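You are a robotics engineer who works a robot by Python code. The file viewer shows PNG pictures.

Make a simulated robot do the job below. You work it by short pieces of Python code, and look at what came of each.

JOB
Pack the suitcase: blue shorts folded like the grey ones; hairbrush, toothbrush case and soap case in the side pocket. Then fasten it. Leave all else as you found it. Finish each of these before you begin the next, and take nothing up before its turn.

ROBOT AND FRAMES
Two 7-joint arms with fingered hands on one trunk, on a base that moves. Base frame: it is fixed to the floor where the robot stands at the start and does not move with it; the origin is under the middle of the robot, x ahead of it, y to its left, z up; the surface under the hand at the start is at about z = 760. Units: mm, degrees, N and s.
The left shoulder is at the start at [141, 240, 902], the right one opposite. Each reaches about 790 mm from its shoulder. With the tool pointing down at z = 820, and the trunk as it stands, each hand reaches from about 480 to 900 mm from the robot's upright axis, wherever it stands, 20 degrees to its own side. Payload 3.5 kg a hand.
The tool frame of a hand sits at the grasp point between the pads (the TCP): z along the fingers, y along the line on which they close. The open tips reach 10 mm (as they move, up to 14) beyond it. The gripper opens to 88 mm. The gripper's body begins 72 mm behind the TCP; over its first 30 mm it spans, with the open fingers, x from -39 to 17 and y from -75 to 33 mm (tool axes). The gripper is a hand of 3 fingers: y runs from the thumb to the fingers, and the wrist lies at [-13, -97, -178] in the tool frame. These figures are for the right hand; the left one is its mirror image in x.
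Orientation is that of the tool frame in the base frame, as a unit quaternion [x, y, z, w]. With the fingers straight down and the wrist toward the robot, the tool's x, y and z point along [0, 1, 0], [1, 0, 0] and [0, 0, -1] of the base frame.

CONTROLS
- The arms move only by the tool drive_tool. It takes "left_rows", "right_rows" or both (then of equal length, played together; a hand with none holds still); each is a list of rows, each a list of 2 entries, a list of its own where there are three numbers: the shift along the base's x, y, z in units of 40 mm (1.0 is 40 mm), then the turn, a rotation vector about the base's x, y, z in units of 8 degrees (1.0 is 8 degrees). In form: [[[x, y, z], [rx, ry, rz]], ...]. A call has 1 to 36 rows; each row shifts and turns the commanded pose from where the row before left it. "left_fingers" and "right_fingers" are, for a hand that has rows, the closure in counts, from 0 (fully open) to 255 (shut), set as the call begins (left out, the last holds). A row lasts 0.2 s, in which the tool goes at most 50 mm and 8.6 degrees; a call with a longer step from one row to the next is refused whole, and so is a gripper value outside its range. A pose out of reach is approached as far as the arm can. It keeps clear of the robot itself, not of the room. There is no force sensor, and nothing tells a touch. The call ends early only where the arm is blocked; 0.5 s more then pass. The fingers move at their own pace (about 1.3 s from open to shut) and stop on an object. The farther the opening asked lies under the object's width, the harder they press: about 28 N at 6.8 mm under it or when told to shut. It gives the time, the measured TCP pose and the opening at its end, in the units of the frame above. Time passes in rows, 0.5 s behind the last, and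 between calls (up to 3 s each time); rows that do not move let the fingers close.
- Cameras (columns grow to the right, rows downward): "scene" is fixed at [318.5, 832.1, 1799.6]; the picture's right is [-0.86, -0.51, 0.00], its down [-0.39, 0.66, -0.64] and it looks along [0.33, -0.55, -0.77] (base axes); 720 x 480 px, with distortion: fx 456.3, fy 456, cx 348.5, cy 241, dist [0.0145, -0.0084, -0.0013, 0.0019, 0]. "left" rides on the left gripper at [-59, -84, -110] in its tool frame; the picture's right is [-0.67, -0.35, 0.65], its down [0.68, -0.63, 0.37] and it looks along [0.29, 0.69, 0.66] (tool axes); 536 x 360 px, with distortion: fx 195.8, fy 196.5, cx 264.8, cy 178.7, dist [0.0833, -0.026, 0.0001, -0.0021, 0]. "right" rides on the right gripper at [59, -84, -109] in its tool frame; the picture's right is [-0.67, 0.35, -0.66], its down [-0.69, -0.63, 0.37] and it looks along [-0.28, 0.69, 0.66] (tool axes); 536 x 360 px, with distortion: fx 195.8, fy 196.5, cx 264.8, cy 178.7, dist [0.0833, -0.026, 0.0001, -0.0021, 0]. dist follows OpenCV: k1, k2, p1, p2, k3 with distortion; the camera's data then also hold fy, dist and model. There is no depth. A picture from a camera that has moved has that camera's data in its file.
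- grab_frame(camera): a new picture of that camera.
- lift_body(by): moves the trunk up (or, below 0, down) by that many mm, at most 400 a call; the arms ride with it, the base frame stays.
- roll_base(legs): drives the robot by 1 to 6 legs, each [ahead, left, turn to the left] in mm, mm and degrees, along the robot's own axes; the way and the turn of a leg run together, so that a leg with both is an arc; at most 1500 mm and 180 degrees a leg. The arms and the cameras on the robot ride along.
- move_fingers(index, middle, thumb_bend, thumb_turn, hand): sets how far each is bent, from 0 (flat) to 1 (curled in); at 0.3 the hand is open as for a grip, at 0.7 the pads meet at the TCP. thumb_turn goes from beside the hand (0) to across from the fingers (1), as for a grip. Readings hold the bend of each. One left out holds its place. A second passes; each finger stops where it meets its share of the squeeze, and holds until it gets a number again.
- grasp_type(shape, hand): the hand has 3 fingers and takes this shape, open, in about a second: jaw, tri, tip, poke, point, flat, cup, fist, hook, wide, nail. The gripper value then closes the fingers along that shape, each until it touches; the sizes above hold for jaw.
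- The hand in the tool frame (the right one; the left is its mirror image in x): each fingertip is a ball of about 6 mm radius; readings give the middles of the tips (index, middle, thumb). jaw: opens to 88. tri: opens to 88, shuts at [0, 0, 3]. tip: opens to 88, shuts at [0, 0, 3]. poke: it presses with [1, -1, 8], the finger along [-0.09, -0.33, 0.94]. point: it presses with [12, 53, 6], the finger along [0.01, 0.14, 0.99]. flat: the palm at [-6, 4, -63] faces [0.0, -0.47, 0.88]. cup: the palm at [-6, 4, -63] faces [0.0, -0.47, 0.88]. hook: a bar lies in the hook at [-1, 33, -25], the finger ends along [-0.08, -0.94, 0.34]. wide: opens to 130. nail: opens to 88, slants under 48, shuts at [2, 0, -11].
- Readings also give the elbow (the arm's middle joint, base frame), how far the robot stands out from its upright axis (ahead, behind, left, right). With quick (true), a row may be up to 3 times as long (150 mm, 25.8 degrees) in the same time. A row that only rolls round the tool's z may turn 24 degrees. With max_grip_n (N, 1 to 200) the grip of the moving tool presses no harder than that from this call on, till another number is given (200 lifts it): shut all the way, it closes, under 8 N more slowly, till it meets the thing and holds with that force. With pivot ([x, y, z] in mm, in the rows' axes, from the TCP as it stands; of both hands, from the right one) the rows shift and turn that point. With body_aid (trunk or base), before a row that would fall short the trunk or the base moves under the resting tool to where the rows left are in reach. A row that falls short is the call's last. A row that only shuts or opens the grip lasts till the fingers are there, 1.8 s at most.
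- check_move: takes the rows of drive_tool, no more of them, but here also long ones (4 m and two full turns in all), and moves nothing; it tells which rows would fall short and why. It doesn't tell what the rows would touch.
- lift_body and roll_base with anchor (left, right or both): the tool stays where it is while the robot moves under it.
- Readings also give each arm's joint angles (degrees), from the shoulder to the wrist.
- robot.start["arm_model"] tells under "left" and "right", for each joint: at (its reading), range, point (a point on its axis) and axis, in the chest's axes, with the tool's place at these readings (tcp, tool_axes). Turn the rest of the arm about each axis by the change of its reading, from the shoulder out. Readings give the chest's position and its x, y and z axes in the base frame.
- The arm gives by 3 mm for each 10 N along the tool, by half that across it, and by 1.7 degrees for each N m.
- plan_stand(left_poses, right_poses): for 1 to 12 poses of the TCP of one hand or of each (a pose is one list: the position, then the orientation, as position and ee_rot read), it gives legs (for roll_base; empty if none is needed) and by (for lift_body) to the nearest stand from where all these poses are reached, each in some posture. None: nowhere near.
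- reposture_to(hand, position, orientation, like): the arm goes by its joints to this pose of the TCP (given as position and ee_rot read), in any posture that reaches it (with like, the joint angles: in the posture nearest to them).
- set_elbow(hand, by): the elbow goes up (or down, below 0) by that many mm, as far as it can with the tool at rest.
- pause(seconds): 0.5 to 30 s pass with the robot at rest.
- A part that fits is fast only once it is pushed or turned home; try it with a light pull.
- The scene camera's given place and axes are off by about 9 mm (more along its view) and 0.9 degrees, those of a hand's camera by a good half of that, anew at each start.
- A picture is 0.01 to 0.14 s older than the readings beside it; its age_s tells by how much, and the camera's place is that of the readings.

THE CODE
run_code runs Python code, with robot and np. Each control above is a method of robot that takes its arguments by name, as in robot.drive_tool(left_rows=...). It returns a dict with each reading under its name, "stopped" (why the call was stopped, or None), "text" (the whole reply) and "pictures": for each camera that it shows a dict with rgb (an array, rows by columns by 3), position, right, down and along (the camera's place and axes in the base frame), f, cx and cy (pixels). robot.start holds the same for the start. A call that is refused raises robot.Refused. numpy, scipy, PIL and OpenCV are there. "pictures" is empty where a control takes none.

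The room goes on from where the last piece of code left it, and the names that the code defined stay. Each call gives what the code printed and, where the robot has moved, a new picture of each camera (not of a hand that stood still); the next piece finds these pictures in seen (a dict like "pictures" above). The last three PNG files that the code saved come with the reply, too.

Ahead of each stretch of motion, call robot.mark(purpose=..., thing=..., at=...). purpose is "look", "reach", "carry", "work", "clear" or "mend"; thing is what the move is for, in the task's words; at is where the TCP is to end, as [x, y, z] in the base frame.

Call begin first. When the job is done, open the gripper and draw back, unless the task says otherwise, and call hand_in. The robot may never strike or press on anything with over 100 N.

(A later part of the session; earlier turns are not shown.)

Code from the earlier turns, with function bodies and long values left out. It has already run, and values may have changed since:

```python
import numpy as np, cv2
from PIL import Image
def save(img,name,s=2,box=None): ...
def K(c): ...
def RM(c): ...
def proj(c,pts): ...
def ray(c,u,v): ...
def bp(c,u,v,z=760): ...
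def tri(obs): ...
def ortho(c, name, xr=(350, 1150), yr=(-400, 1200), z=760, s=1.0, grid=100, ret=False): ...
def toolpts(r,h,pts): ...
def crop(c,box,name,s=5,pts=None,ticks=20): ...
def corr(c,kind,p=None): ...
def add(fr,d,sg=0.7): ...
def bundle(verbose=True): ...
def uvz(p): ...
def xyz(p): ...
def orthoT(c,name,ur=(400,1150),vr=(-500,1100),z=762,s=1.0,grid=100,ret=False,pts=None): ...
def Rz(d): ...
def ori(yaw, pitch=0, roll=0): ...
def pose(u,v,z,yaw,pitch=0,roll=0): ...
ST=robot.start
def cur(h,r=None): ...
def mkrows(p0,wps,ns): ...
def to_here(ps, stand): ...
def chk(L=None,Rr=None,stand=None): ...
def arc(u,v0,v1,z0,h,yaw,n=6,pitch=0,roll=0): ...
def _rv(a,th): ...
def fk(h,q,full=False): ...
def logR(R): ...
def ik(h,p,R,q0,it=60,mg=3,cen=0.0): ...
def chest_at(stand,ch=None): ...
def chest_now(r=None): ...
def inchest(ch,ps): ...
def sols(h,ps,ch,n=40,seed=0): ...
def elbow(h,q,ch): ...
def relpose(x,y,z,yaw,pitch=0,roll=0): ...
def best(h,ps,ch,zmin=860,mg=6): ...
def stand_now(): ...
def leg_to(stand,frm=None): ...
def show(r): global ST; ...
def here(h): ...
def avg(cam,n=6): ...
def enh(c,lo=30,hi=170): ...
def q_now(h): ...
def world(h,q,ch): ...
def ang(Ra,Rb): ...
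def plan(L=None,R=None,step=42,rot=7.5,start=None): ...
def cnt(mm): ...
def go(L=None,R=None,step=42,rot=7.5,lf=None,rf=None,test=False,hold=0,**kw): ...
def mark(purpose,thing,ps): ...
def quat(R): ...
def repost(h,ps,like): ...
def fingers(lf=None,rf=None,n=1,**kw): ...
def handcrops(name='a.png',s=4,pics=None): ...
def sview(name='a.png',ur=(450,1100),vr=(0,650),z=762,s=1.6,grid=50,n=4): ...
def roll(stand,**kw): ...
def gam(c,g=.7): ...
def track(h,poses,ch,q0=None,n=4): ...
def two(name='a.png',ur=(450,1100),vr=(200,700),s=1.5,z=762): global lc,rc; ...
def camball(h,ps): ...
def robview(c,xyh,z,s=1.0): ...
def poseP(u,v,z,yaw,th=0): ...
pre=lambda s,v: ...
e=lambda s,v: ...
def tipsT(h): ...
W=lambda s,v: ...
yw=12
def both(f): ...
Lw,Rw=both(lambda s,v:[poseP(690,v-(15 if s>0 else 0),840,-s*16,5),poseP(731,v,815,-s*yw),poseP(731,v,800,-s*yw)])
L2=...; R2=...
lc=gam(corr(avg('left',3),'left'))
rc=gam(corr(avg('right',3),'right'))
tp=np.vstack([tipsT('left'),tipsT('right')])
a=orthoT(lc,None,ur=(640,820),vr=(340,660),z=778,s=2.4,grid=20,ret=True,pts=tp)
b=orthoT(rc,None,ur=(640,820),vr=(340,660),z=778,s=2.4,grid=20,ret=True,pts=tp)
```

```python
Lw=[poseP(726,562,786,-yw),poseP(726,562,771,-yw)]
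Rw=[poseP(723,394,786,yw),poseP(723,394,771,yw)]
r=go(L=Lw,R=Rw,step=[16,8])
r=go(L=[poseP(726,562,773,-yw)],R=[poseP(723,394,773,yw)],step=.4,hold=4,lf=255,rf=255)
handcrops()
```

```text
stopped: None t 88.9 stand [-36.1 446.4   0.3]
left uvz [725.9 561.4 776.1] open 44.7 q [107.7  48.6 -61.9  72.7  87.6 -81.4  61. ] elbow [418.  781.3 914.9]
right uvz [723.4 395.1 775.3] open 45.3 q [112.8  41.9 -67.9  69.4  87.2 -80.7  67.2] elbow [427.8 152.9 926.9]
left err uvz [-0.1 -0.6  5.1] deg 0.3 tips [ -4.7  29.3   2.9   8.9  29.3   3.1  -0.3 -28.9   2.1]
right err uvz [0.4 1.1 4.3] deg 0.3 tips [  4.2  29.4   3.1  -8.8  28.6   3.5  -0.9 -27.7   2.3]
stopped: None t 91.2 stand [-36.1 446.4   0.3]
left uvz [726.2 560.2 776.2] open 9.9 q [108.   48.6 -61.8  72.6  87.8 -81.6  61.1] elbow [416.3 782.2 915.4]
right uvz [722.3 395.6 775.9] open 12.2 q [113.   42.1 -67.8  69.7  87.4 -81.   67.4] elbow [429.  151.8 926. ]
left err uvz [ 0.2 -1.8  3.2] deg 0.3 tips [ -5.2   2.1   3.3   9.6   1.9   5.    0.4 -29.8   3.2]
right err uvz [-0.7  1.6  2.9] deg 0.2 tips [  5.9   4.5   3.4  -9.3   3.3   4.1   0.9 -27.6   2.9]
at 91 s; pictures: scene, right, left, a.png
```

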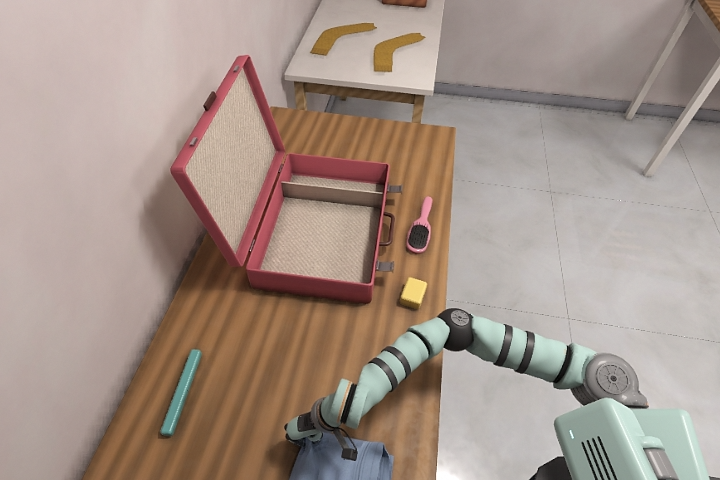

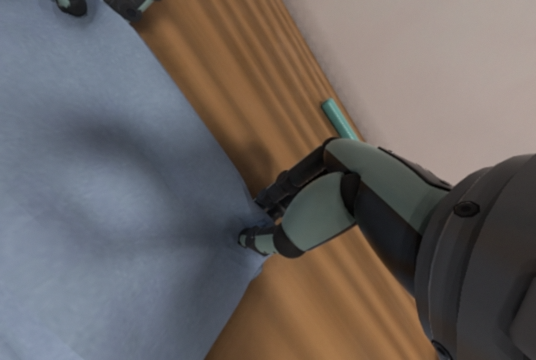

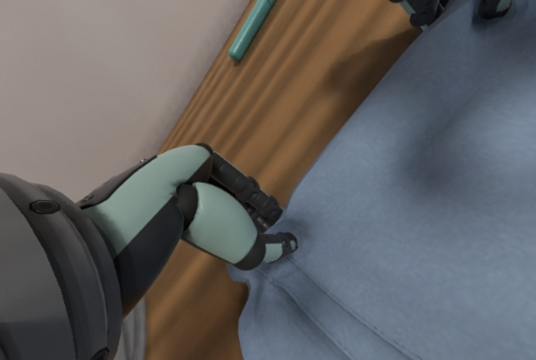

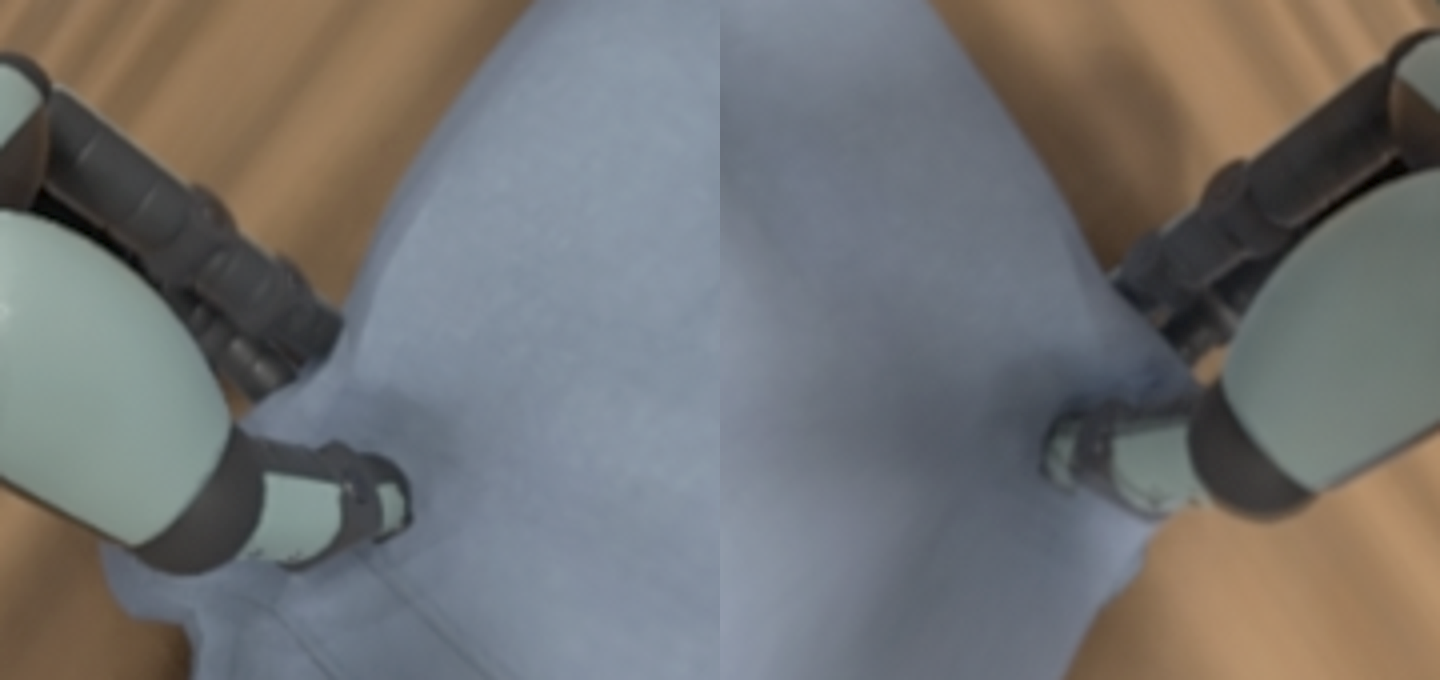

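```python
mark('carry','blue shorts',poseP(568,530,1097,-yw,18))
r=go(L=[poseP(724,562,776,-yw)],R=[poseP(721,394,776,yw)],step=1.5,hold=3)
handcrops()
```

```text
stopped: None t 92.9 stand [-36.1 446.4   0.3]
left uvz [725.2 560.8 778.5] open 0.0 q [108.1  49.  -61.8  73.6  87.9 -82.1  61.8] elbow [415.6 784.2 916.4]
right uvz [721.6 396.  777.7] open 0.0 q [113.2  42.4 -67.8  70.5  87.4 -81.4  68. ] elbow [428.9 154.6 929.8]
left err uvz [ 1.2 -1.2  2.5] deg 0.2 tips [ -5.3  -2.5   1.5   9.1  -2.2   3.2  -1.2 -18.4   3.3]
right err uvz [0.6 2.  1.7] deg 0.2 tips [  4.8   0.2   3.   -9.2  -0.8   3.3   1.7 -18.6   2.3]
at 93 s; pictures: scene, right, left, a.png
```

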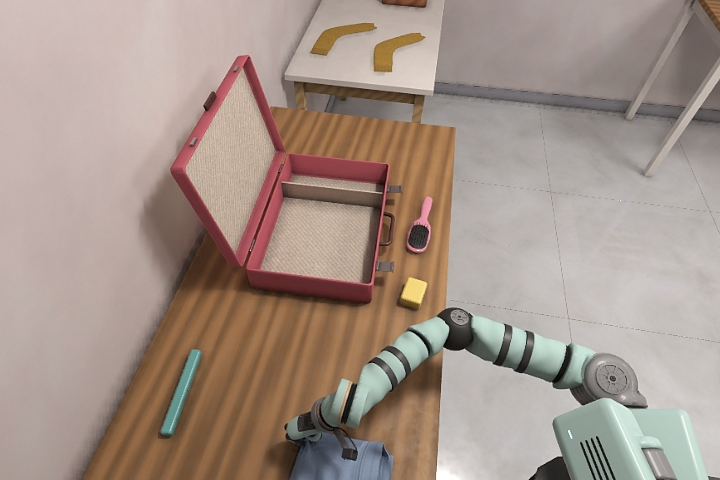

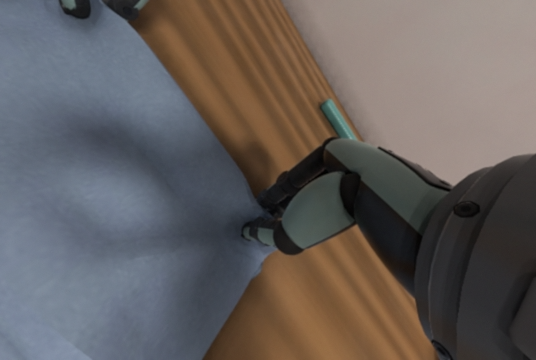

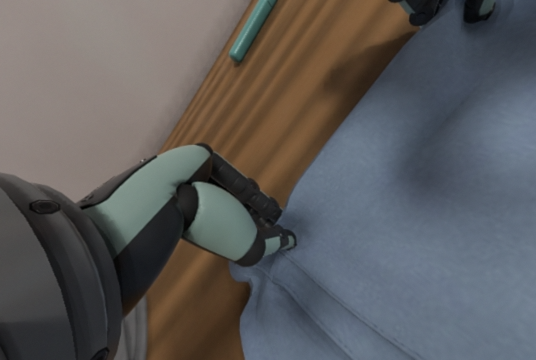

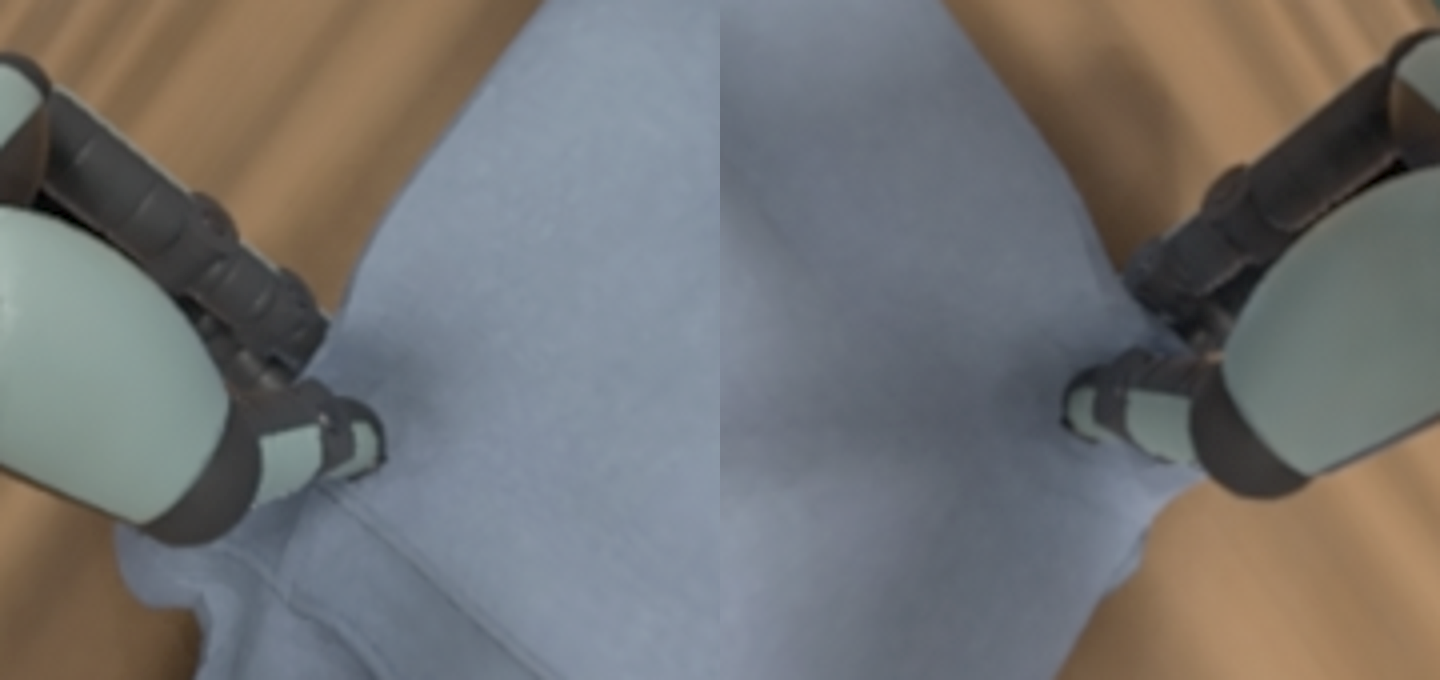

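```python
def both(f): return f(1,562),f(-1,394)
Lw,Rw=both(lambda s,v:[poseP(720,v,795,-s*yw,1),poseP(695,v-3,850,-s*yw,5),poseP(650,v-8,915,-s*yw,9)])
r=go(L=Lw,R=Rw,step=[10,22,28])
crop(gam(avg('scene',4)),(230,360,450,480),'b.png',s=5)
```

```text
stopped: None t 95.1 stand [-36.1 446.4   0.3]
left uvz [650.8 554.8 913.2] open 0.0 q [120.5  60.8 -60.8  96.   96.3 -96.   79.8] elbow [390.  822.4 987.9]
right uvz [651.5 386.9 912.1] open 0.0 q [125.6  55.5 -66.8  93.8  95.2 -94.7  84.7] elbow [ 404.1  106.2 1002.1]
left err uvz [ 0.8  0.8 -1.8] deg 0.3 tips [ -5.1   0.6   3.2   9.3  -0.4   4.1  -3.2 -13.9   2.1]
right err uvz [ 1.5  0.9 -2.9] deg 0.1 tips [  4.8   0.2   3.   -9.2  -0.8   3.3   1.1 -16.9   1.9]
at 95 s; pictures: scene, right, left, b.png
```

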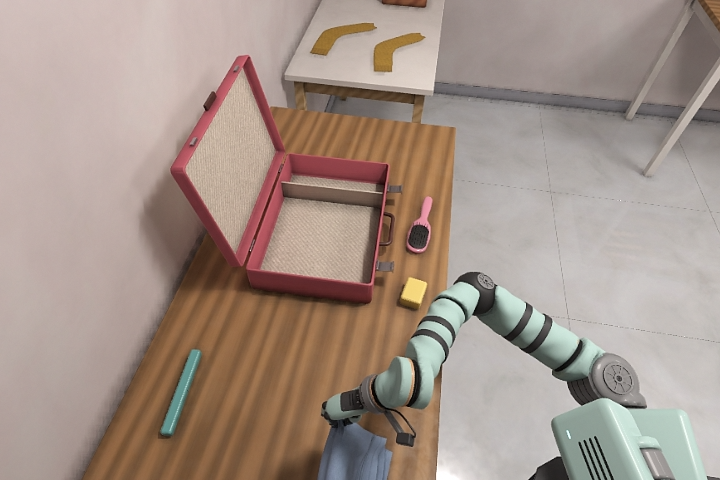

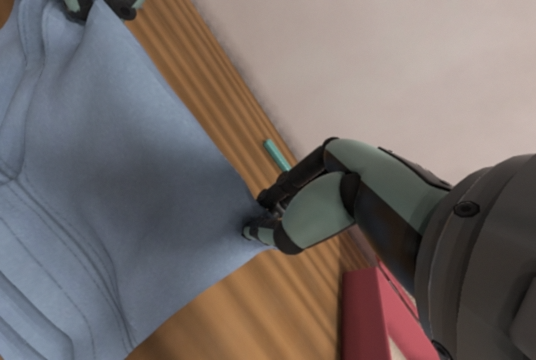

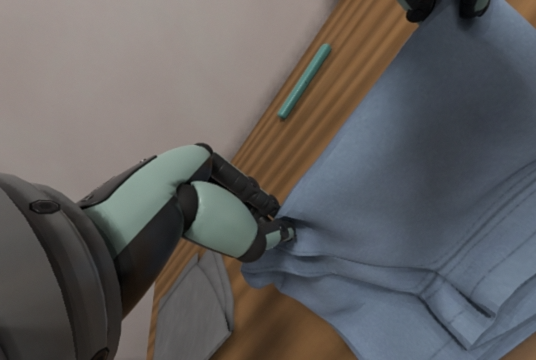

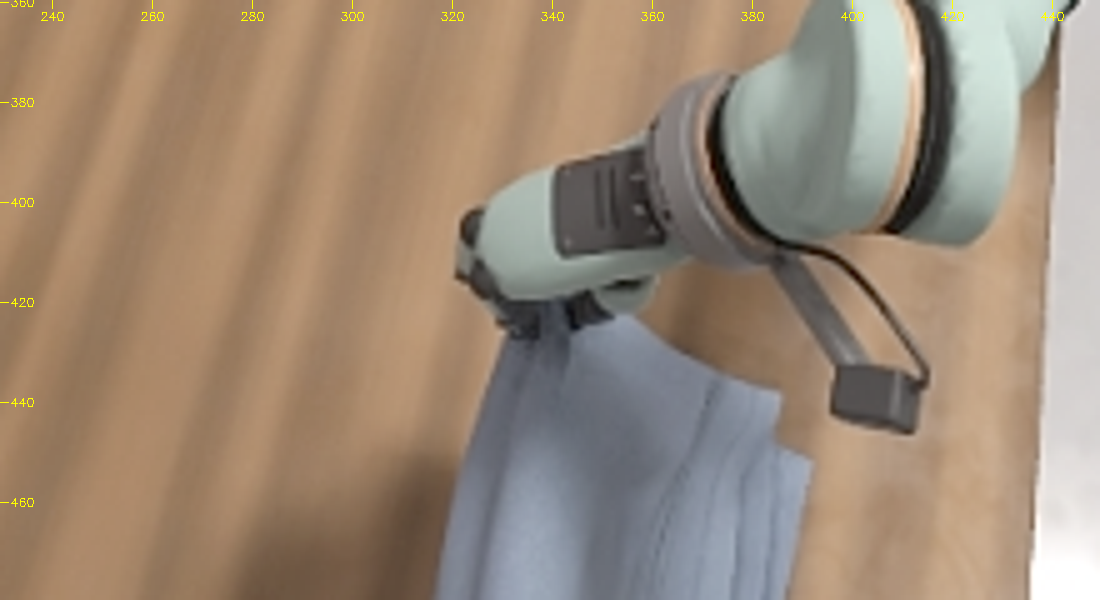

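```python
Lw,Rw=both(lambda s,v:[poseP(612,v-15,990,-s*yw,13),poseP(585,v-28,1095,-s*yw,18)])
r=go(L=Lw,R=Rw,step=28)
lc=gam(corr(avg('left',2),'left')); rc=gam(corr(avg('right',2),'right'))
Image.fromarray(np.hstack([lc['rgb'],rc['rgb']])).resize((1608,540),Image.BICUBIC).save('a.png')
crop(gam(avg('scene',4)),(230,330,480,480),'b.png',s=5)
```

```text
stopped: None t 98.1 stand [-36.1 446.4   0.3]
left uvz [ 586.7  534.  1093.4] open 0.0 q [ 143.    59.2  -59.1   90.6  111.1 -112.4   85.6] elbow [ 362.5  795.1 1080.3]
right uvz [ 587.1  368.4 1094.7] open 0.0 q [ 145.6   59.6  -62.9   91.1  111.2 -110.4   86.5] elbow [ 360.5  104.3 1089.3]
left err uvz [ 1.7  0.  -1.6] deg 0.5 tips [ -5.5  -1.    2.5   9.2  -2.8   3.3  -4.8 -14.6   2.9]
right err uvz [ 2.1  2.4 -0.3] deg 0.4 tips [  4.8   0.2   3.   -9.2  -0.8   3.3   1.1 -16.9   1.9]
at 99 s; pictures: scene, right, left, a.png, b.png
```

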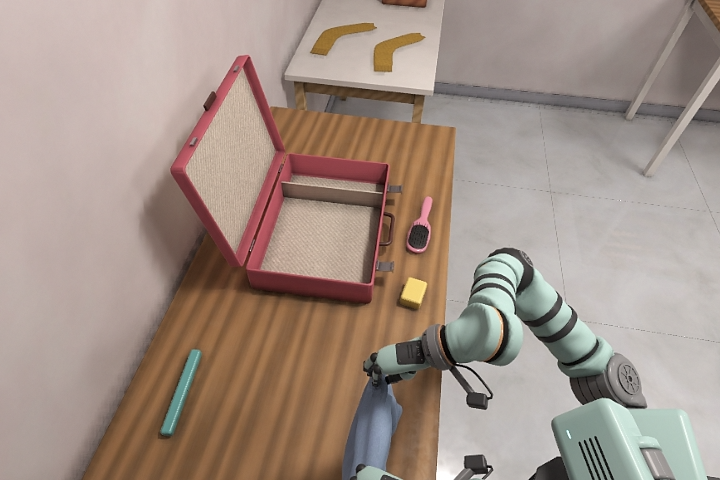

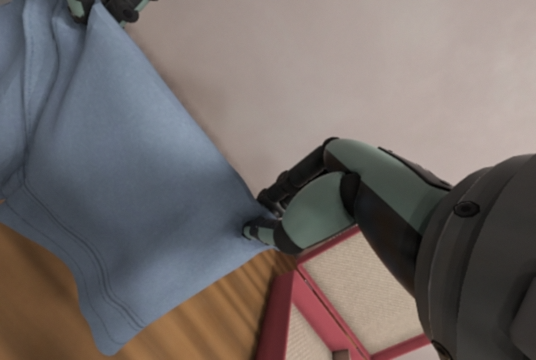

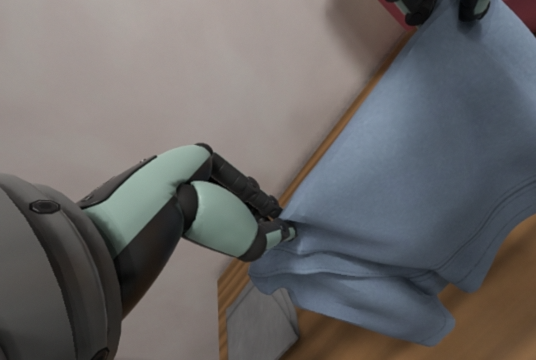

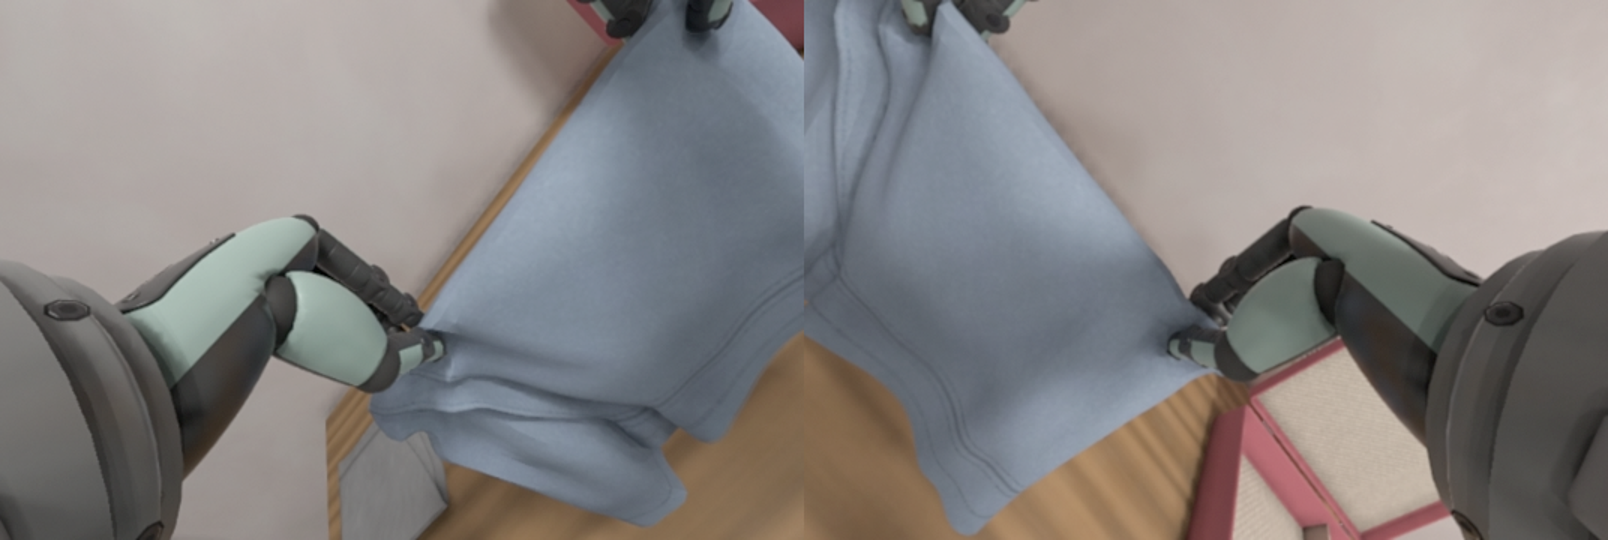

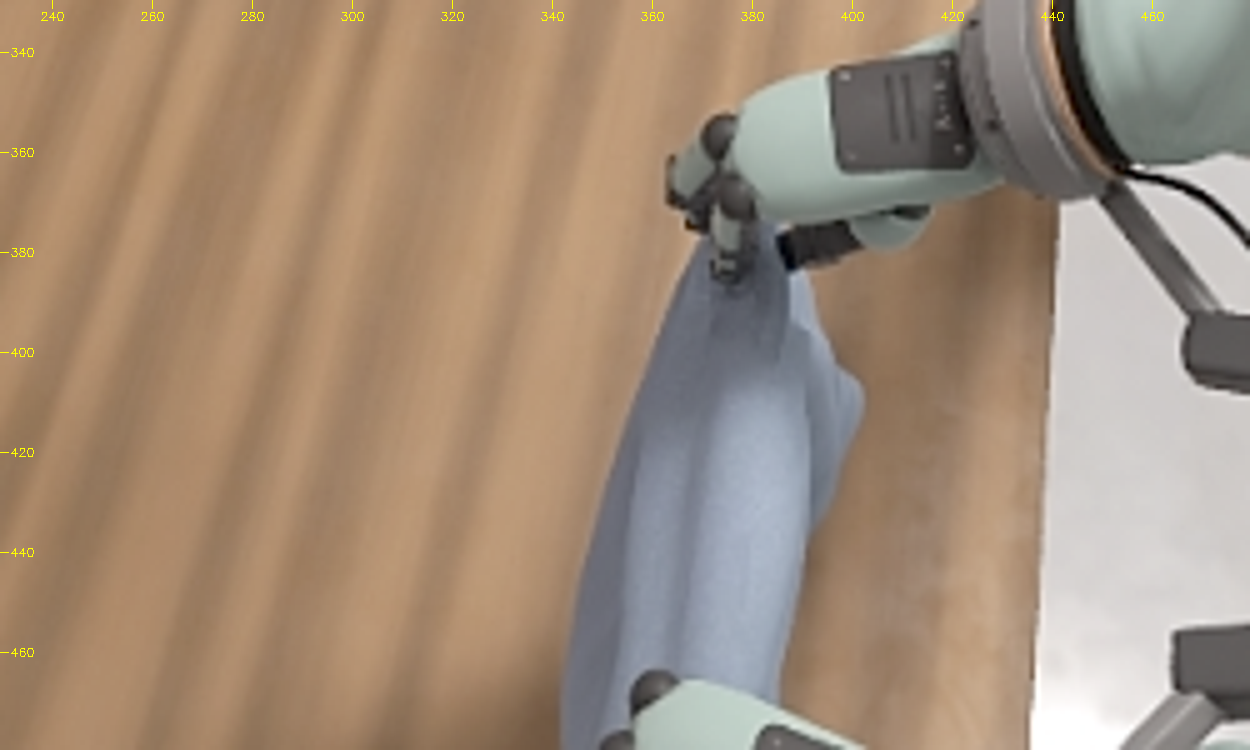

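```python
mark('carry','blue shorts',poseP(702,-90,1095,-yw,18))
r=roll((80,-178,0.3))
sc=gam(corr(avg('scene',4),'scene'))
crop(sc,(230,120,450,320),'b.png',s=5)
print(ST['left_fingertips'],ST['right_fingertips'])
```

```text
stopped: None t 103.0 stand [  83.6 -179.2    1. ]
left uvz [ 707.1  -75.9 1094.4] open 0.0 q [ 143.1   59.2  -59.1   90.7  110.9 -112.4   85.6] elbow [ 476.7  179.  1084. ]
right uvz [ 709.5 -243.5 1095.3] open 0.0 q [ 145.7   59.7  -62.9   91.2  111.2 -110.5   86.5] elbow [ 486.1 -513.1 1089.7]
[[-4.2, -0.2, 2.3], [9.2, -2.8, 3.3], [-4.8, -14.6, 2.9]] [[4.8, 0.2, 3.0], [-9.2, -0.8, 3.3], [1.1, -16.9, 1.9]]
at 103 s; pictures: scene, right, left, b.png
```

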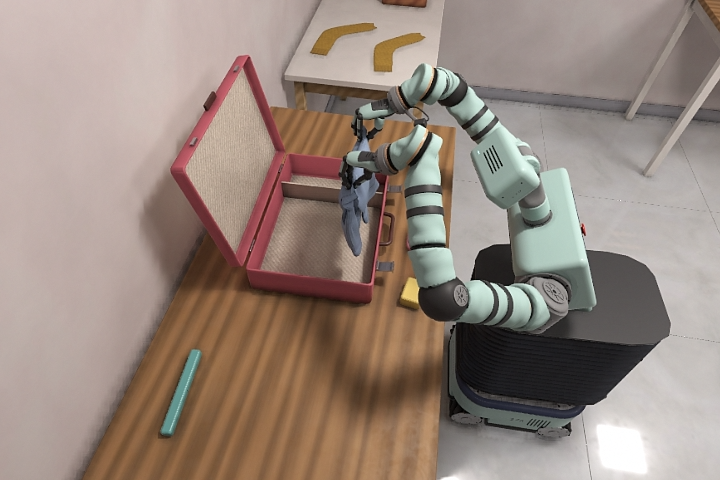

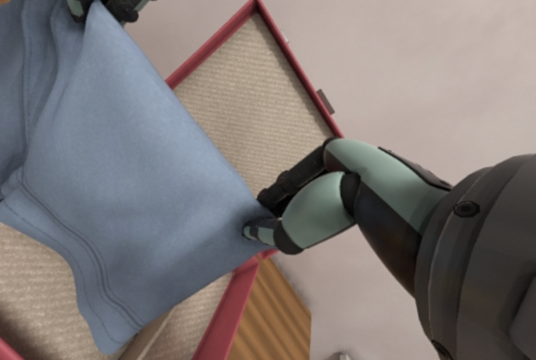

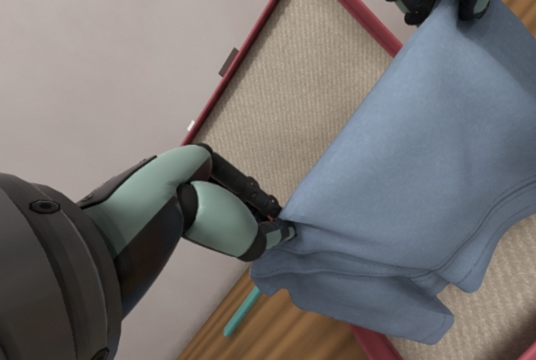

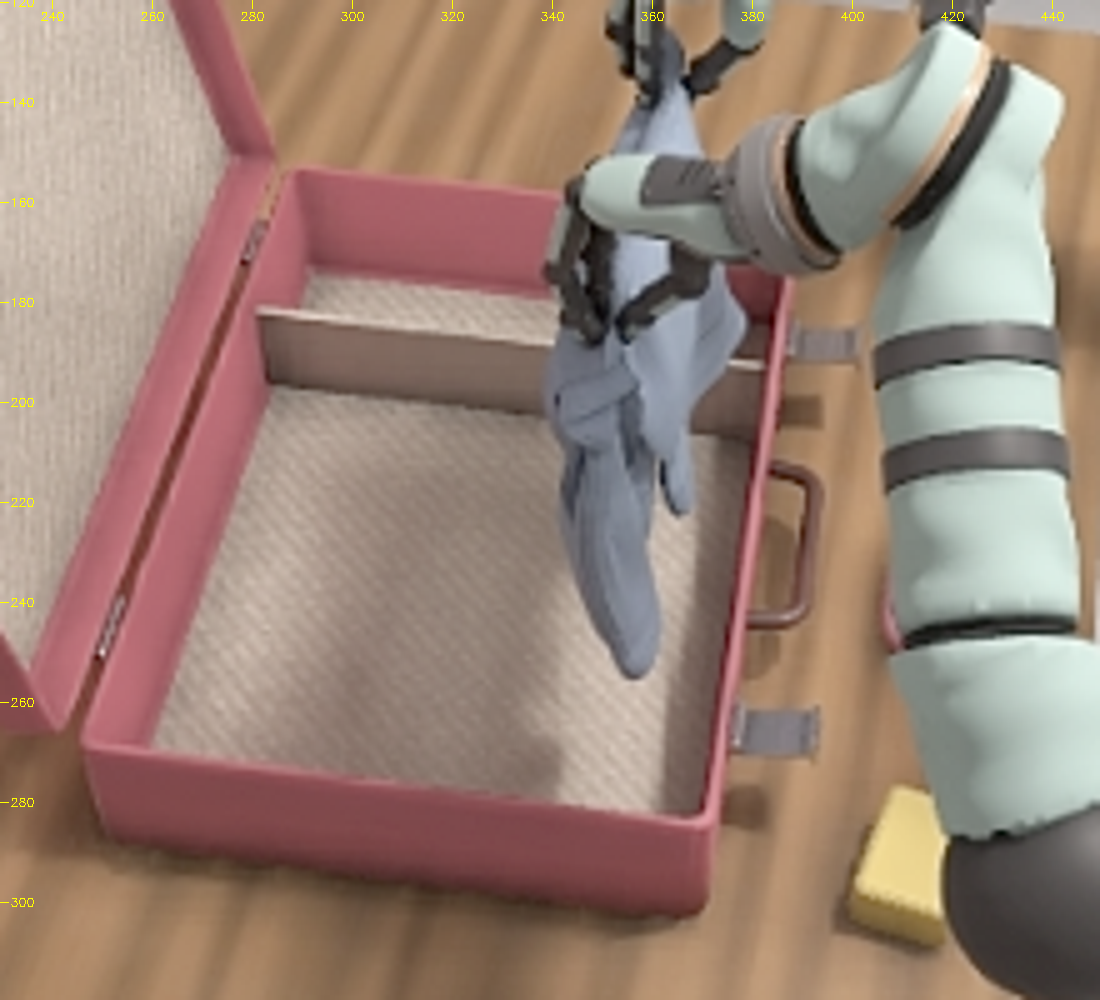

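```python
lc=gam(corr(avg('left',2),'left')); rc=gam(corr(avg('right',2),'right'))
for n,o in dict(leg=[(sc,356.5,255),(lc,436,344)],leg2=[(sc,360.5,246),(lc,453,325)],waistL=[(sc,366,222),(lc,472,292)],waistR=[(sc,378.5,184),(rc,108,355)]).items():
    a,b=tri(o); print(n,uvz(a),b)
yw=12
def both(f): return f(1,-88),f(-1,-256)
Lw,Rw=both(lambda s,v:[poseP(708,v+3,1020,-s*yw,18),poseP(716,v,985,-s*yw,18),poseP(790,v,915,-s*yw,18),poseP(865,v+2,830,-s*yw,18),poseP(888,v+3,795,-s*yw,18)])
go(L=Lw,R=Rw,test=True); track('left',Lw,chest_now());
```

```text
leg [677.6 -55.8 860.3] [3.4, 3.4]
leg2 [674.3 -83.3 866.8] [0.5, 0.5]
waistL [ 666.6 -121.8  920. ] [1.6, 1.6]
waistR [ 655.6 -271.4  919. ] [0.4, 0.4]
rows [10, 10] every row is in reach

   left [ 708.  -85. 1020.] q [ 132.5   61.5  -58.3  103.5  102.5 -106.8   90.5] err 0 0 elbow [ 493.1  198.2 1040.4] wrist [ 565.4  -52.5 1160.6]
   left [716. -88. 985.] q [ 128.    61.4  -58.7  106.6   97.4 -104.1   91.7] err 0 0 elbow [ 499.5  201.8 1021.3] wrist [ 573.4  -55.5 1125.6]
   left [790. -88. 915.] q [116.4  55.2 -57.8  96.7  81.3 -92.7  81. ] err 0 0 elbow [523.2 187.2 965.1] wrist [ 647.4  -55.5 1055.6]
   left [865. -86. 830.] q [107.3  46.5 -57.7  80.2  66.6 -76.9  68.1] err 0 0 elbow [539.1 158.9 908.9] wrist [722.4 -53.5 970.6]
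   left [888. -85. 795.] q [104.5  42.7 -57.3  73.1  61.8 -70.5  63.4] err 0 0 elbow [542.4 145.3 888.6] wrist [745.4 -52.5 935.6]
at 104 s; pictures: scene
```

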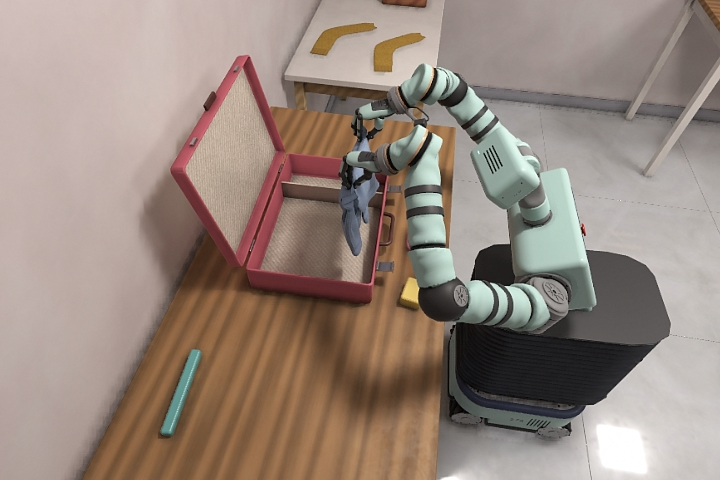

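```python
Lw,Rw=both(lambda s,v:[poseP(708,v+20,1040,-s*yw,17),poseP(694,v+26,1010,-s*yw,16),poseP(703,v+20,985,-s*yw,15),poseP(728,v+13,955,-s*yw,14),poseP(790,v+6,898,-s*yw,12)])
mark('carry','blue shorts',poseP(900,-86,797,-yw,10))
r=go(L=Lw,R=Rw,step=[22,18,14,20,22])
sc=gam(corr(avg('scene',4),'scene'))
crop(sc,(230,120,450,320),'b.png',s=5)
```

```text
stopped: None t 107.2 stand [  83.4 -178.9    1. ]
left uvz [791.1 -81.6 898.8] open 0.0 q [119.   55.9 -61.6  93.7  88.1 -92.   79.3] elbow [518.3 188.8 975.1]
right uvz [ 790.4 -249.8  899.5] open 0.0 q [121.8  58.9 -66.1  96.1  89.  -90.9  82.5] elbow [ 526.7 -526.9  989.5]
left err uvz [1.1 0.4 0.8] deg 0.3 tips [ -4.2  -0.2   2.3   9.2  -2.8   3.3  -4.8 -14.6   2.9]
right err uvz [0.4 0.2 1.5] deg 0.5 tips [  4.8   0.2   3.   -9.2  -0.8   3.3   1.1 -16.9   1.9]
at 107 s; pictures: scene, right, left, b.png
```

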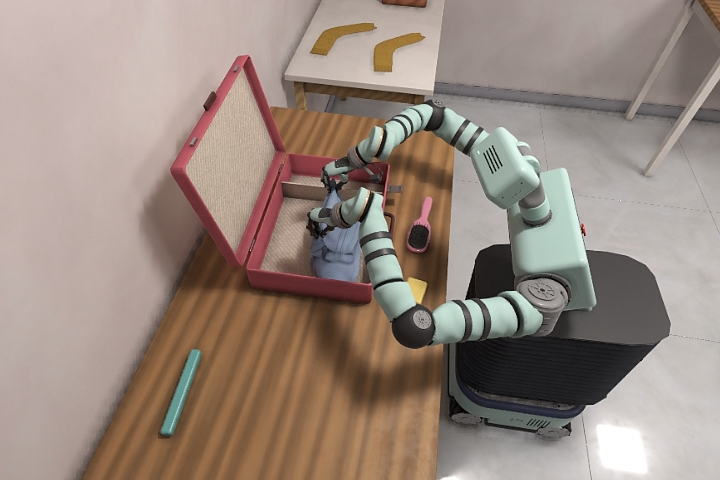

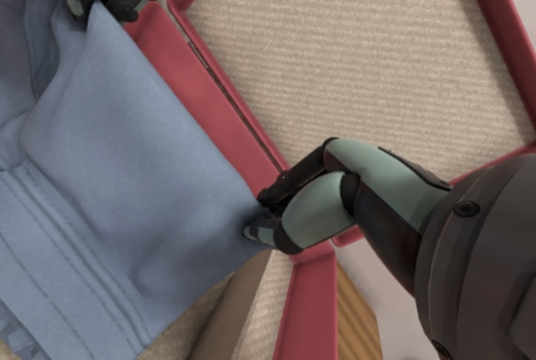

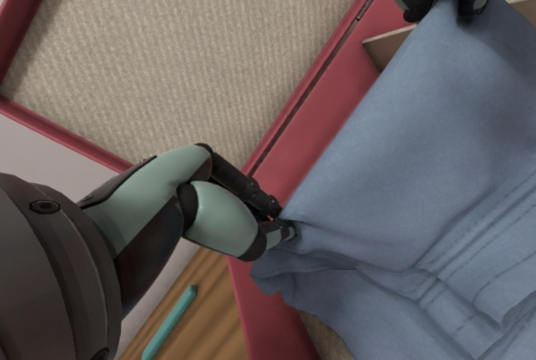

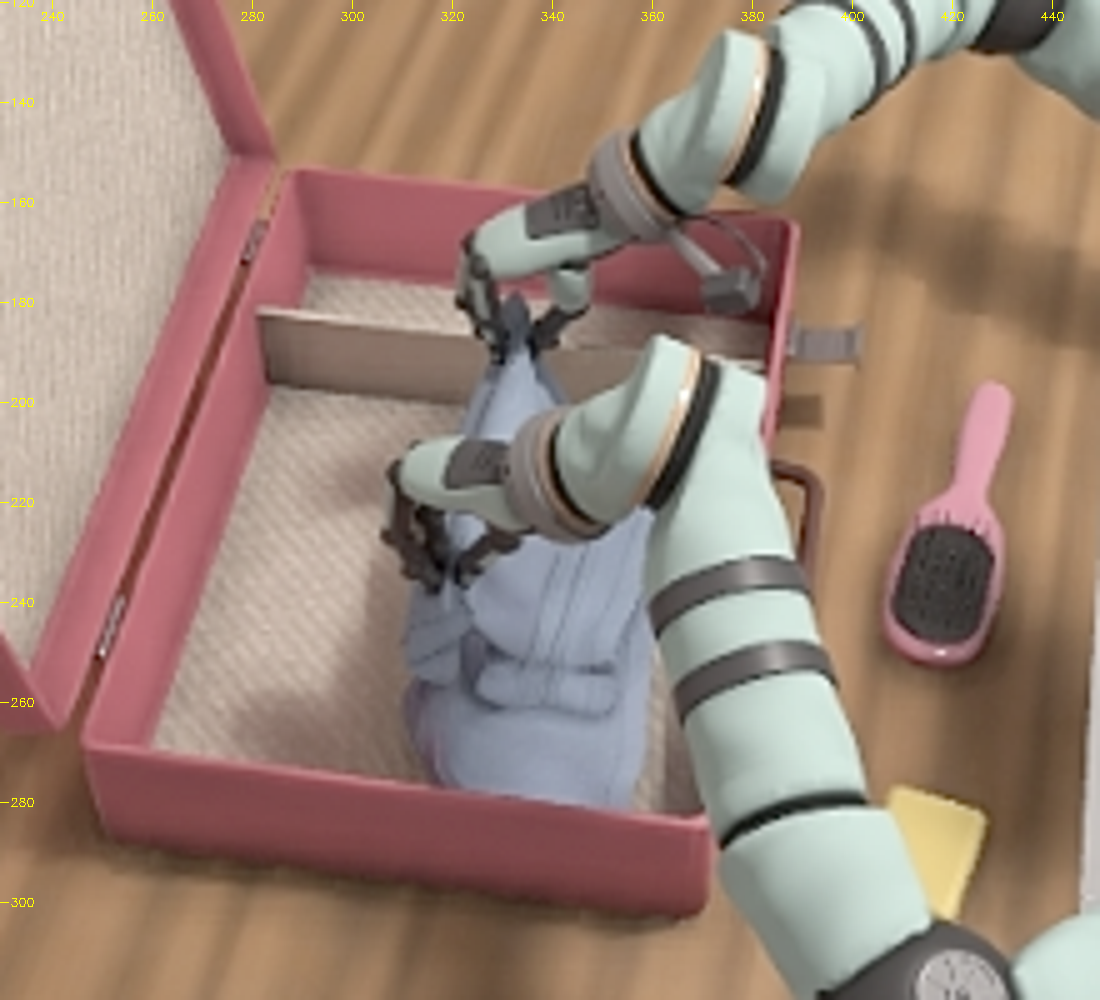

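```python
Lw,Rw=both(lambda s,v:[poseP(850,v+2,848,-s*yw,11),poseP(890,v+1,812,-s*yw,10),poseP(902,v+1,792,-s*yw,10)])
r=go(L=Lw,R=Rw,step=[22,18,12])
sc=gam(corr(avg('scene',4),'scene'))
crop(sc,(230,120,450,320),'b.png',s=5)
```

```text
stopped: None t 109.7 stand [  83.4 -178.9    1. ]
left uvz [901.3 -86.9 793.1] open 0.0 q [111.4  39.2 -62.1  60.3  75.6 -71.1  55.5] elbow [549.3 119.  911.3]
right uvz [ 900.2 -253.2  794. ] open 0.0 q [111.8  44.3 -66.   64.9  76.8 -70.6  59.5] elbow [ 556.1 -467.7  924.5]
left err uvz [-0.7  0.1  1.1] deg 0.0 tips [ -4.2  -0.2   2.3   9.2  -2.8   3.3  -4.8 -14.6   2.9]
right err uvz [-1.8  1.8  2. ] deg 0.2 tips [  4.8   0.2   3.   -9.2  -0.8   3.3   1.1 -16.9   1.9]
at 110 s; pictures: scene, right, left, b.png
```

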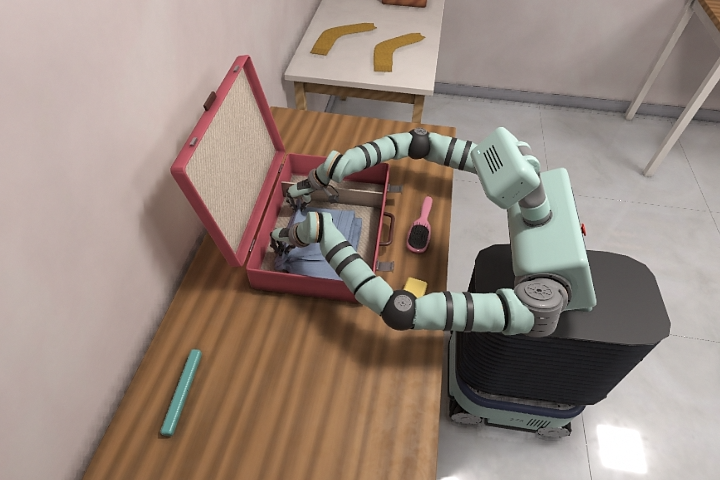

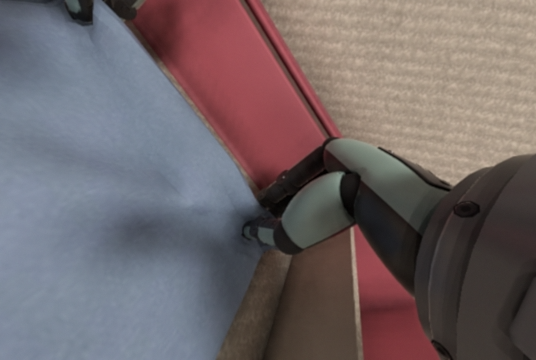

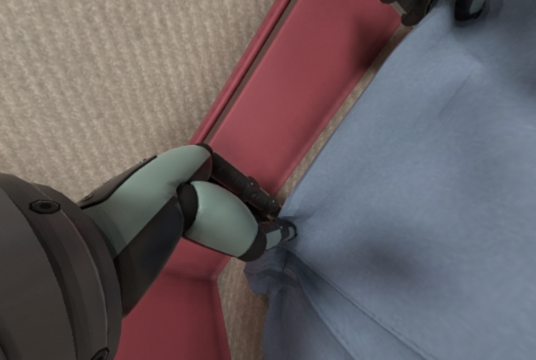

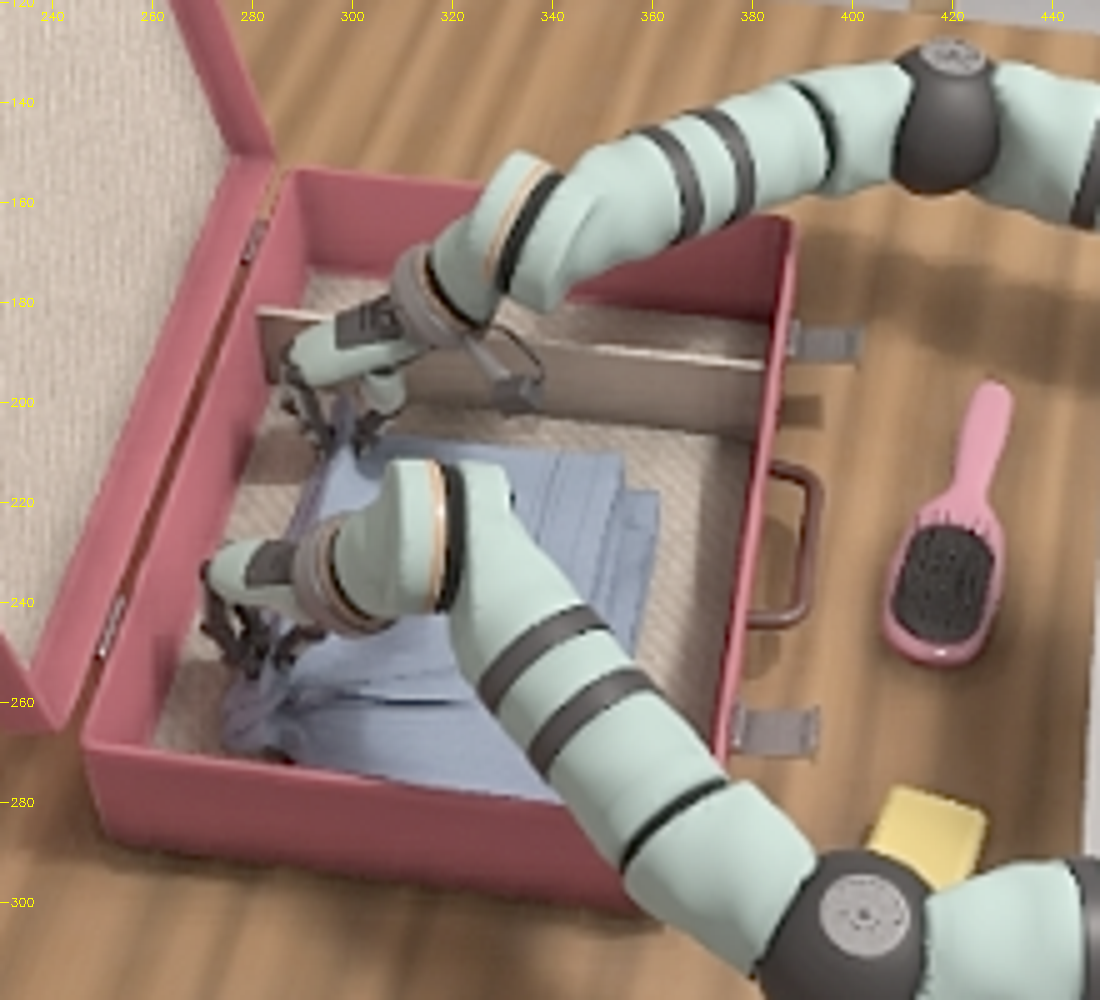

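```python
Lw=[poseP(901,-87,793,-yw,10),poseP(903,-87,815,-yw,10),poseP(895,-80,880,-yw,10),poseP(790,30,950,-yw,10)]
Rw=[poseP(901,-255,793,yw,10),poseP(903,-255,815,yw,10),poseP(895,-258,880,yw,10),poseP(760,-290,940,yw,8)]
mark('clear','blue shorts',Lw[-1])
r=go(L=Lw,R=Rw,step=[.4,8,25,40],lf=cnt(40),rf=cnt(40))
sc=gam(corr(avg('scene',4),'scene'))
crop(sc,(230,120,450,320),'b.png',s=5)
two('a.png',ur=(600,1000),vr=(-350,50),z=782,s=1.9)
```

```text
stopped: None t 114.1 stand [  83.4 -178.9    1. ]
left uvz [789.2  31.8 952. ] open 39.8 q [117.1  69.  -53.6  90.2 100.3 -93.2  62.6] elbow [479.1 245.4 989.1]
right uvz [ 759.5 -289.   938.8] open 40.7 q [124.6  66.1 -63.   98.5 101.8 -97.2  80.6] elbow [ 504.5 -557.6 1008.2]
left err uvz [-0.8  1.8  2. ] deg 0.2 tips [ -4.6  26.    2.5   9.9  25.7   4.6   0.5 -26.4   1.5]
right err uvz [-0.5  1.  -1.2] deg 0.4 tips [  5.   26.6   2.4  -8.5  25.7   3.7  -0.6 -26.7   3.7]
at 114 s; pictures: scene, right, left, b.png, a.png
```

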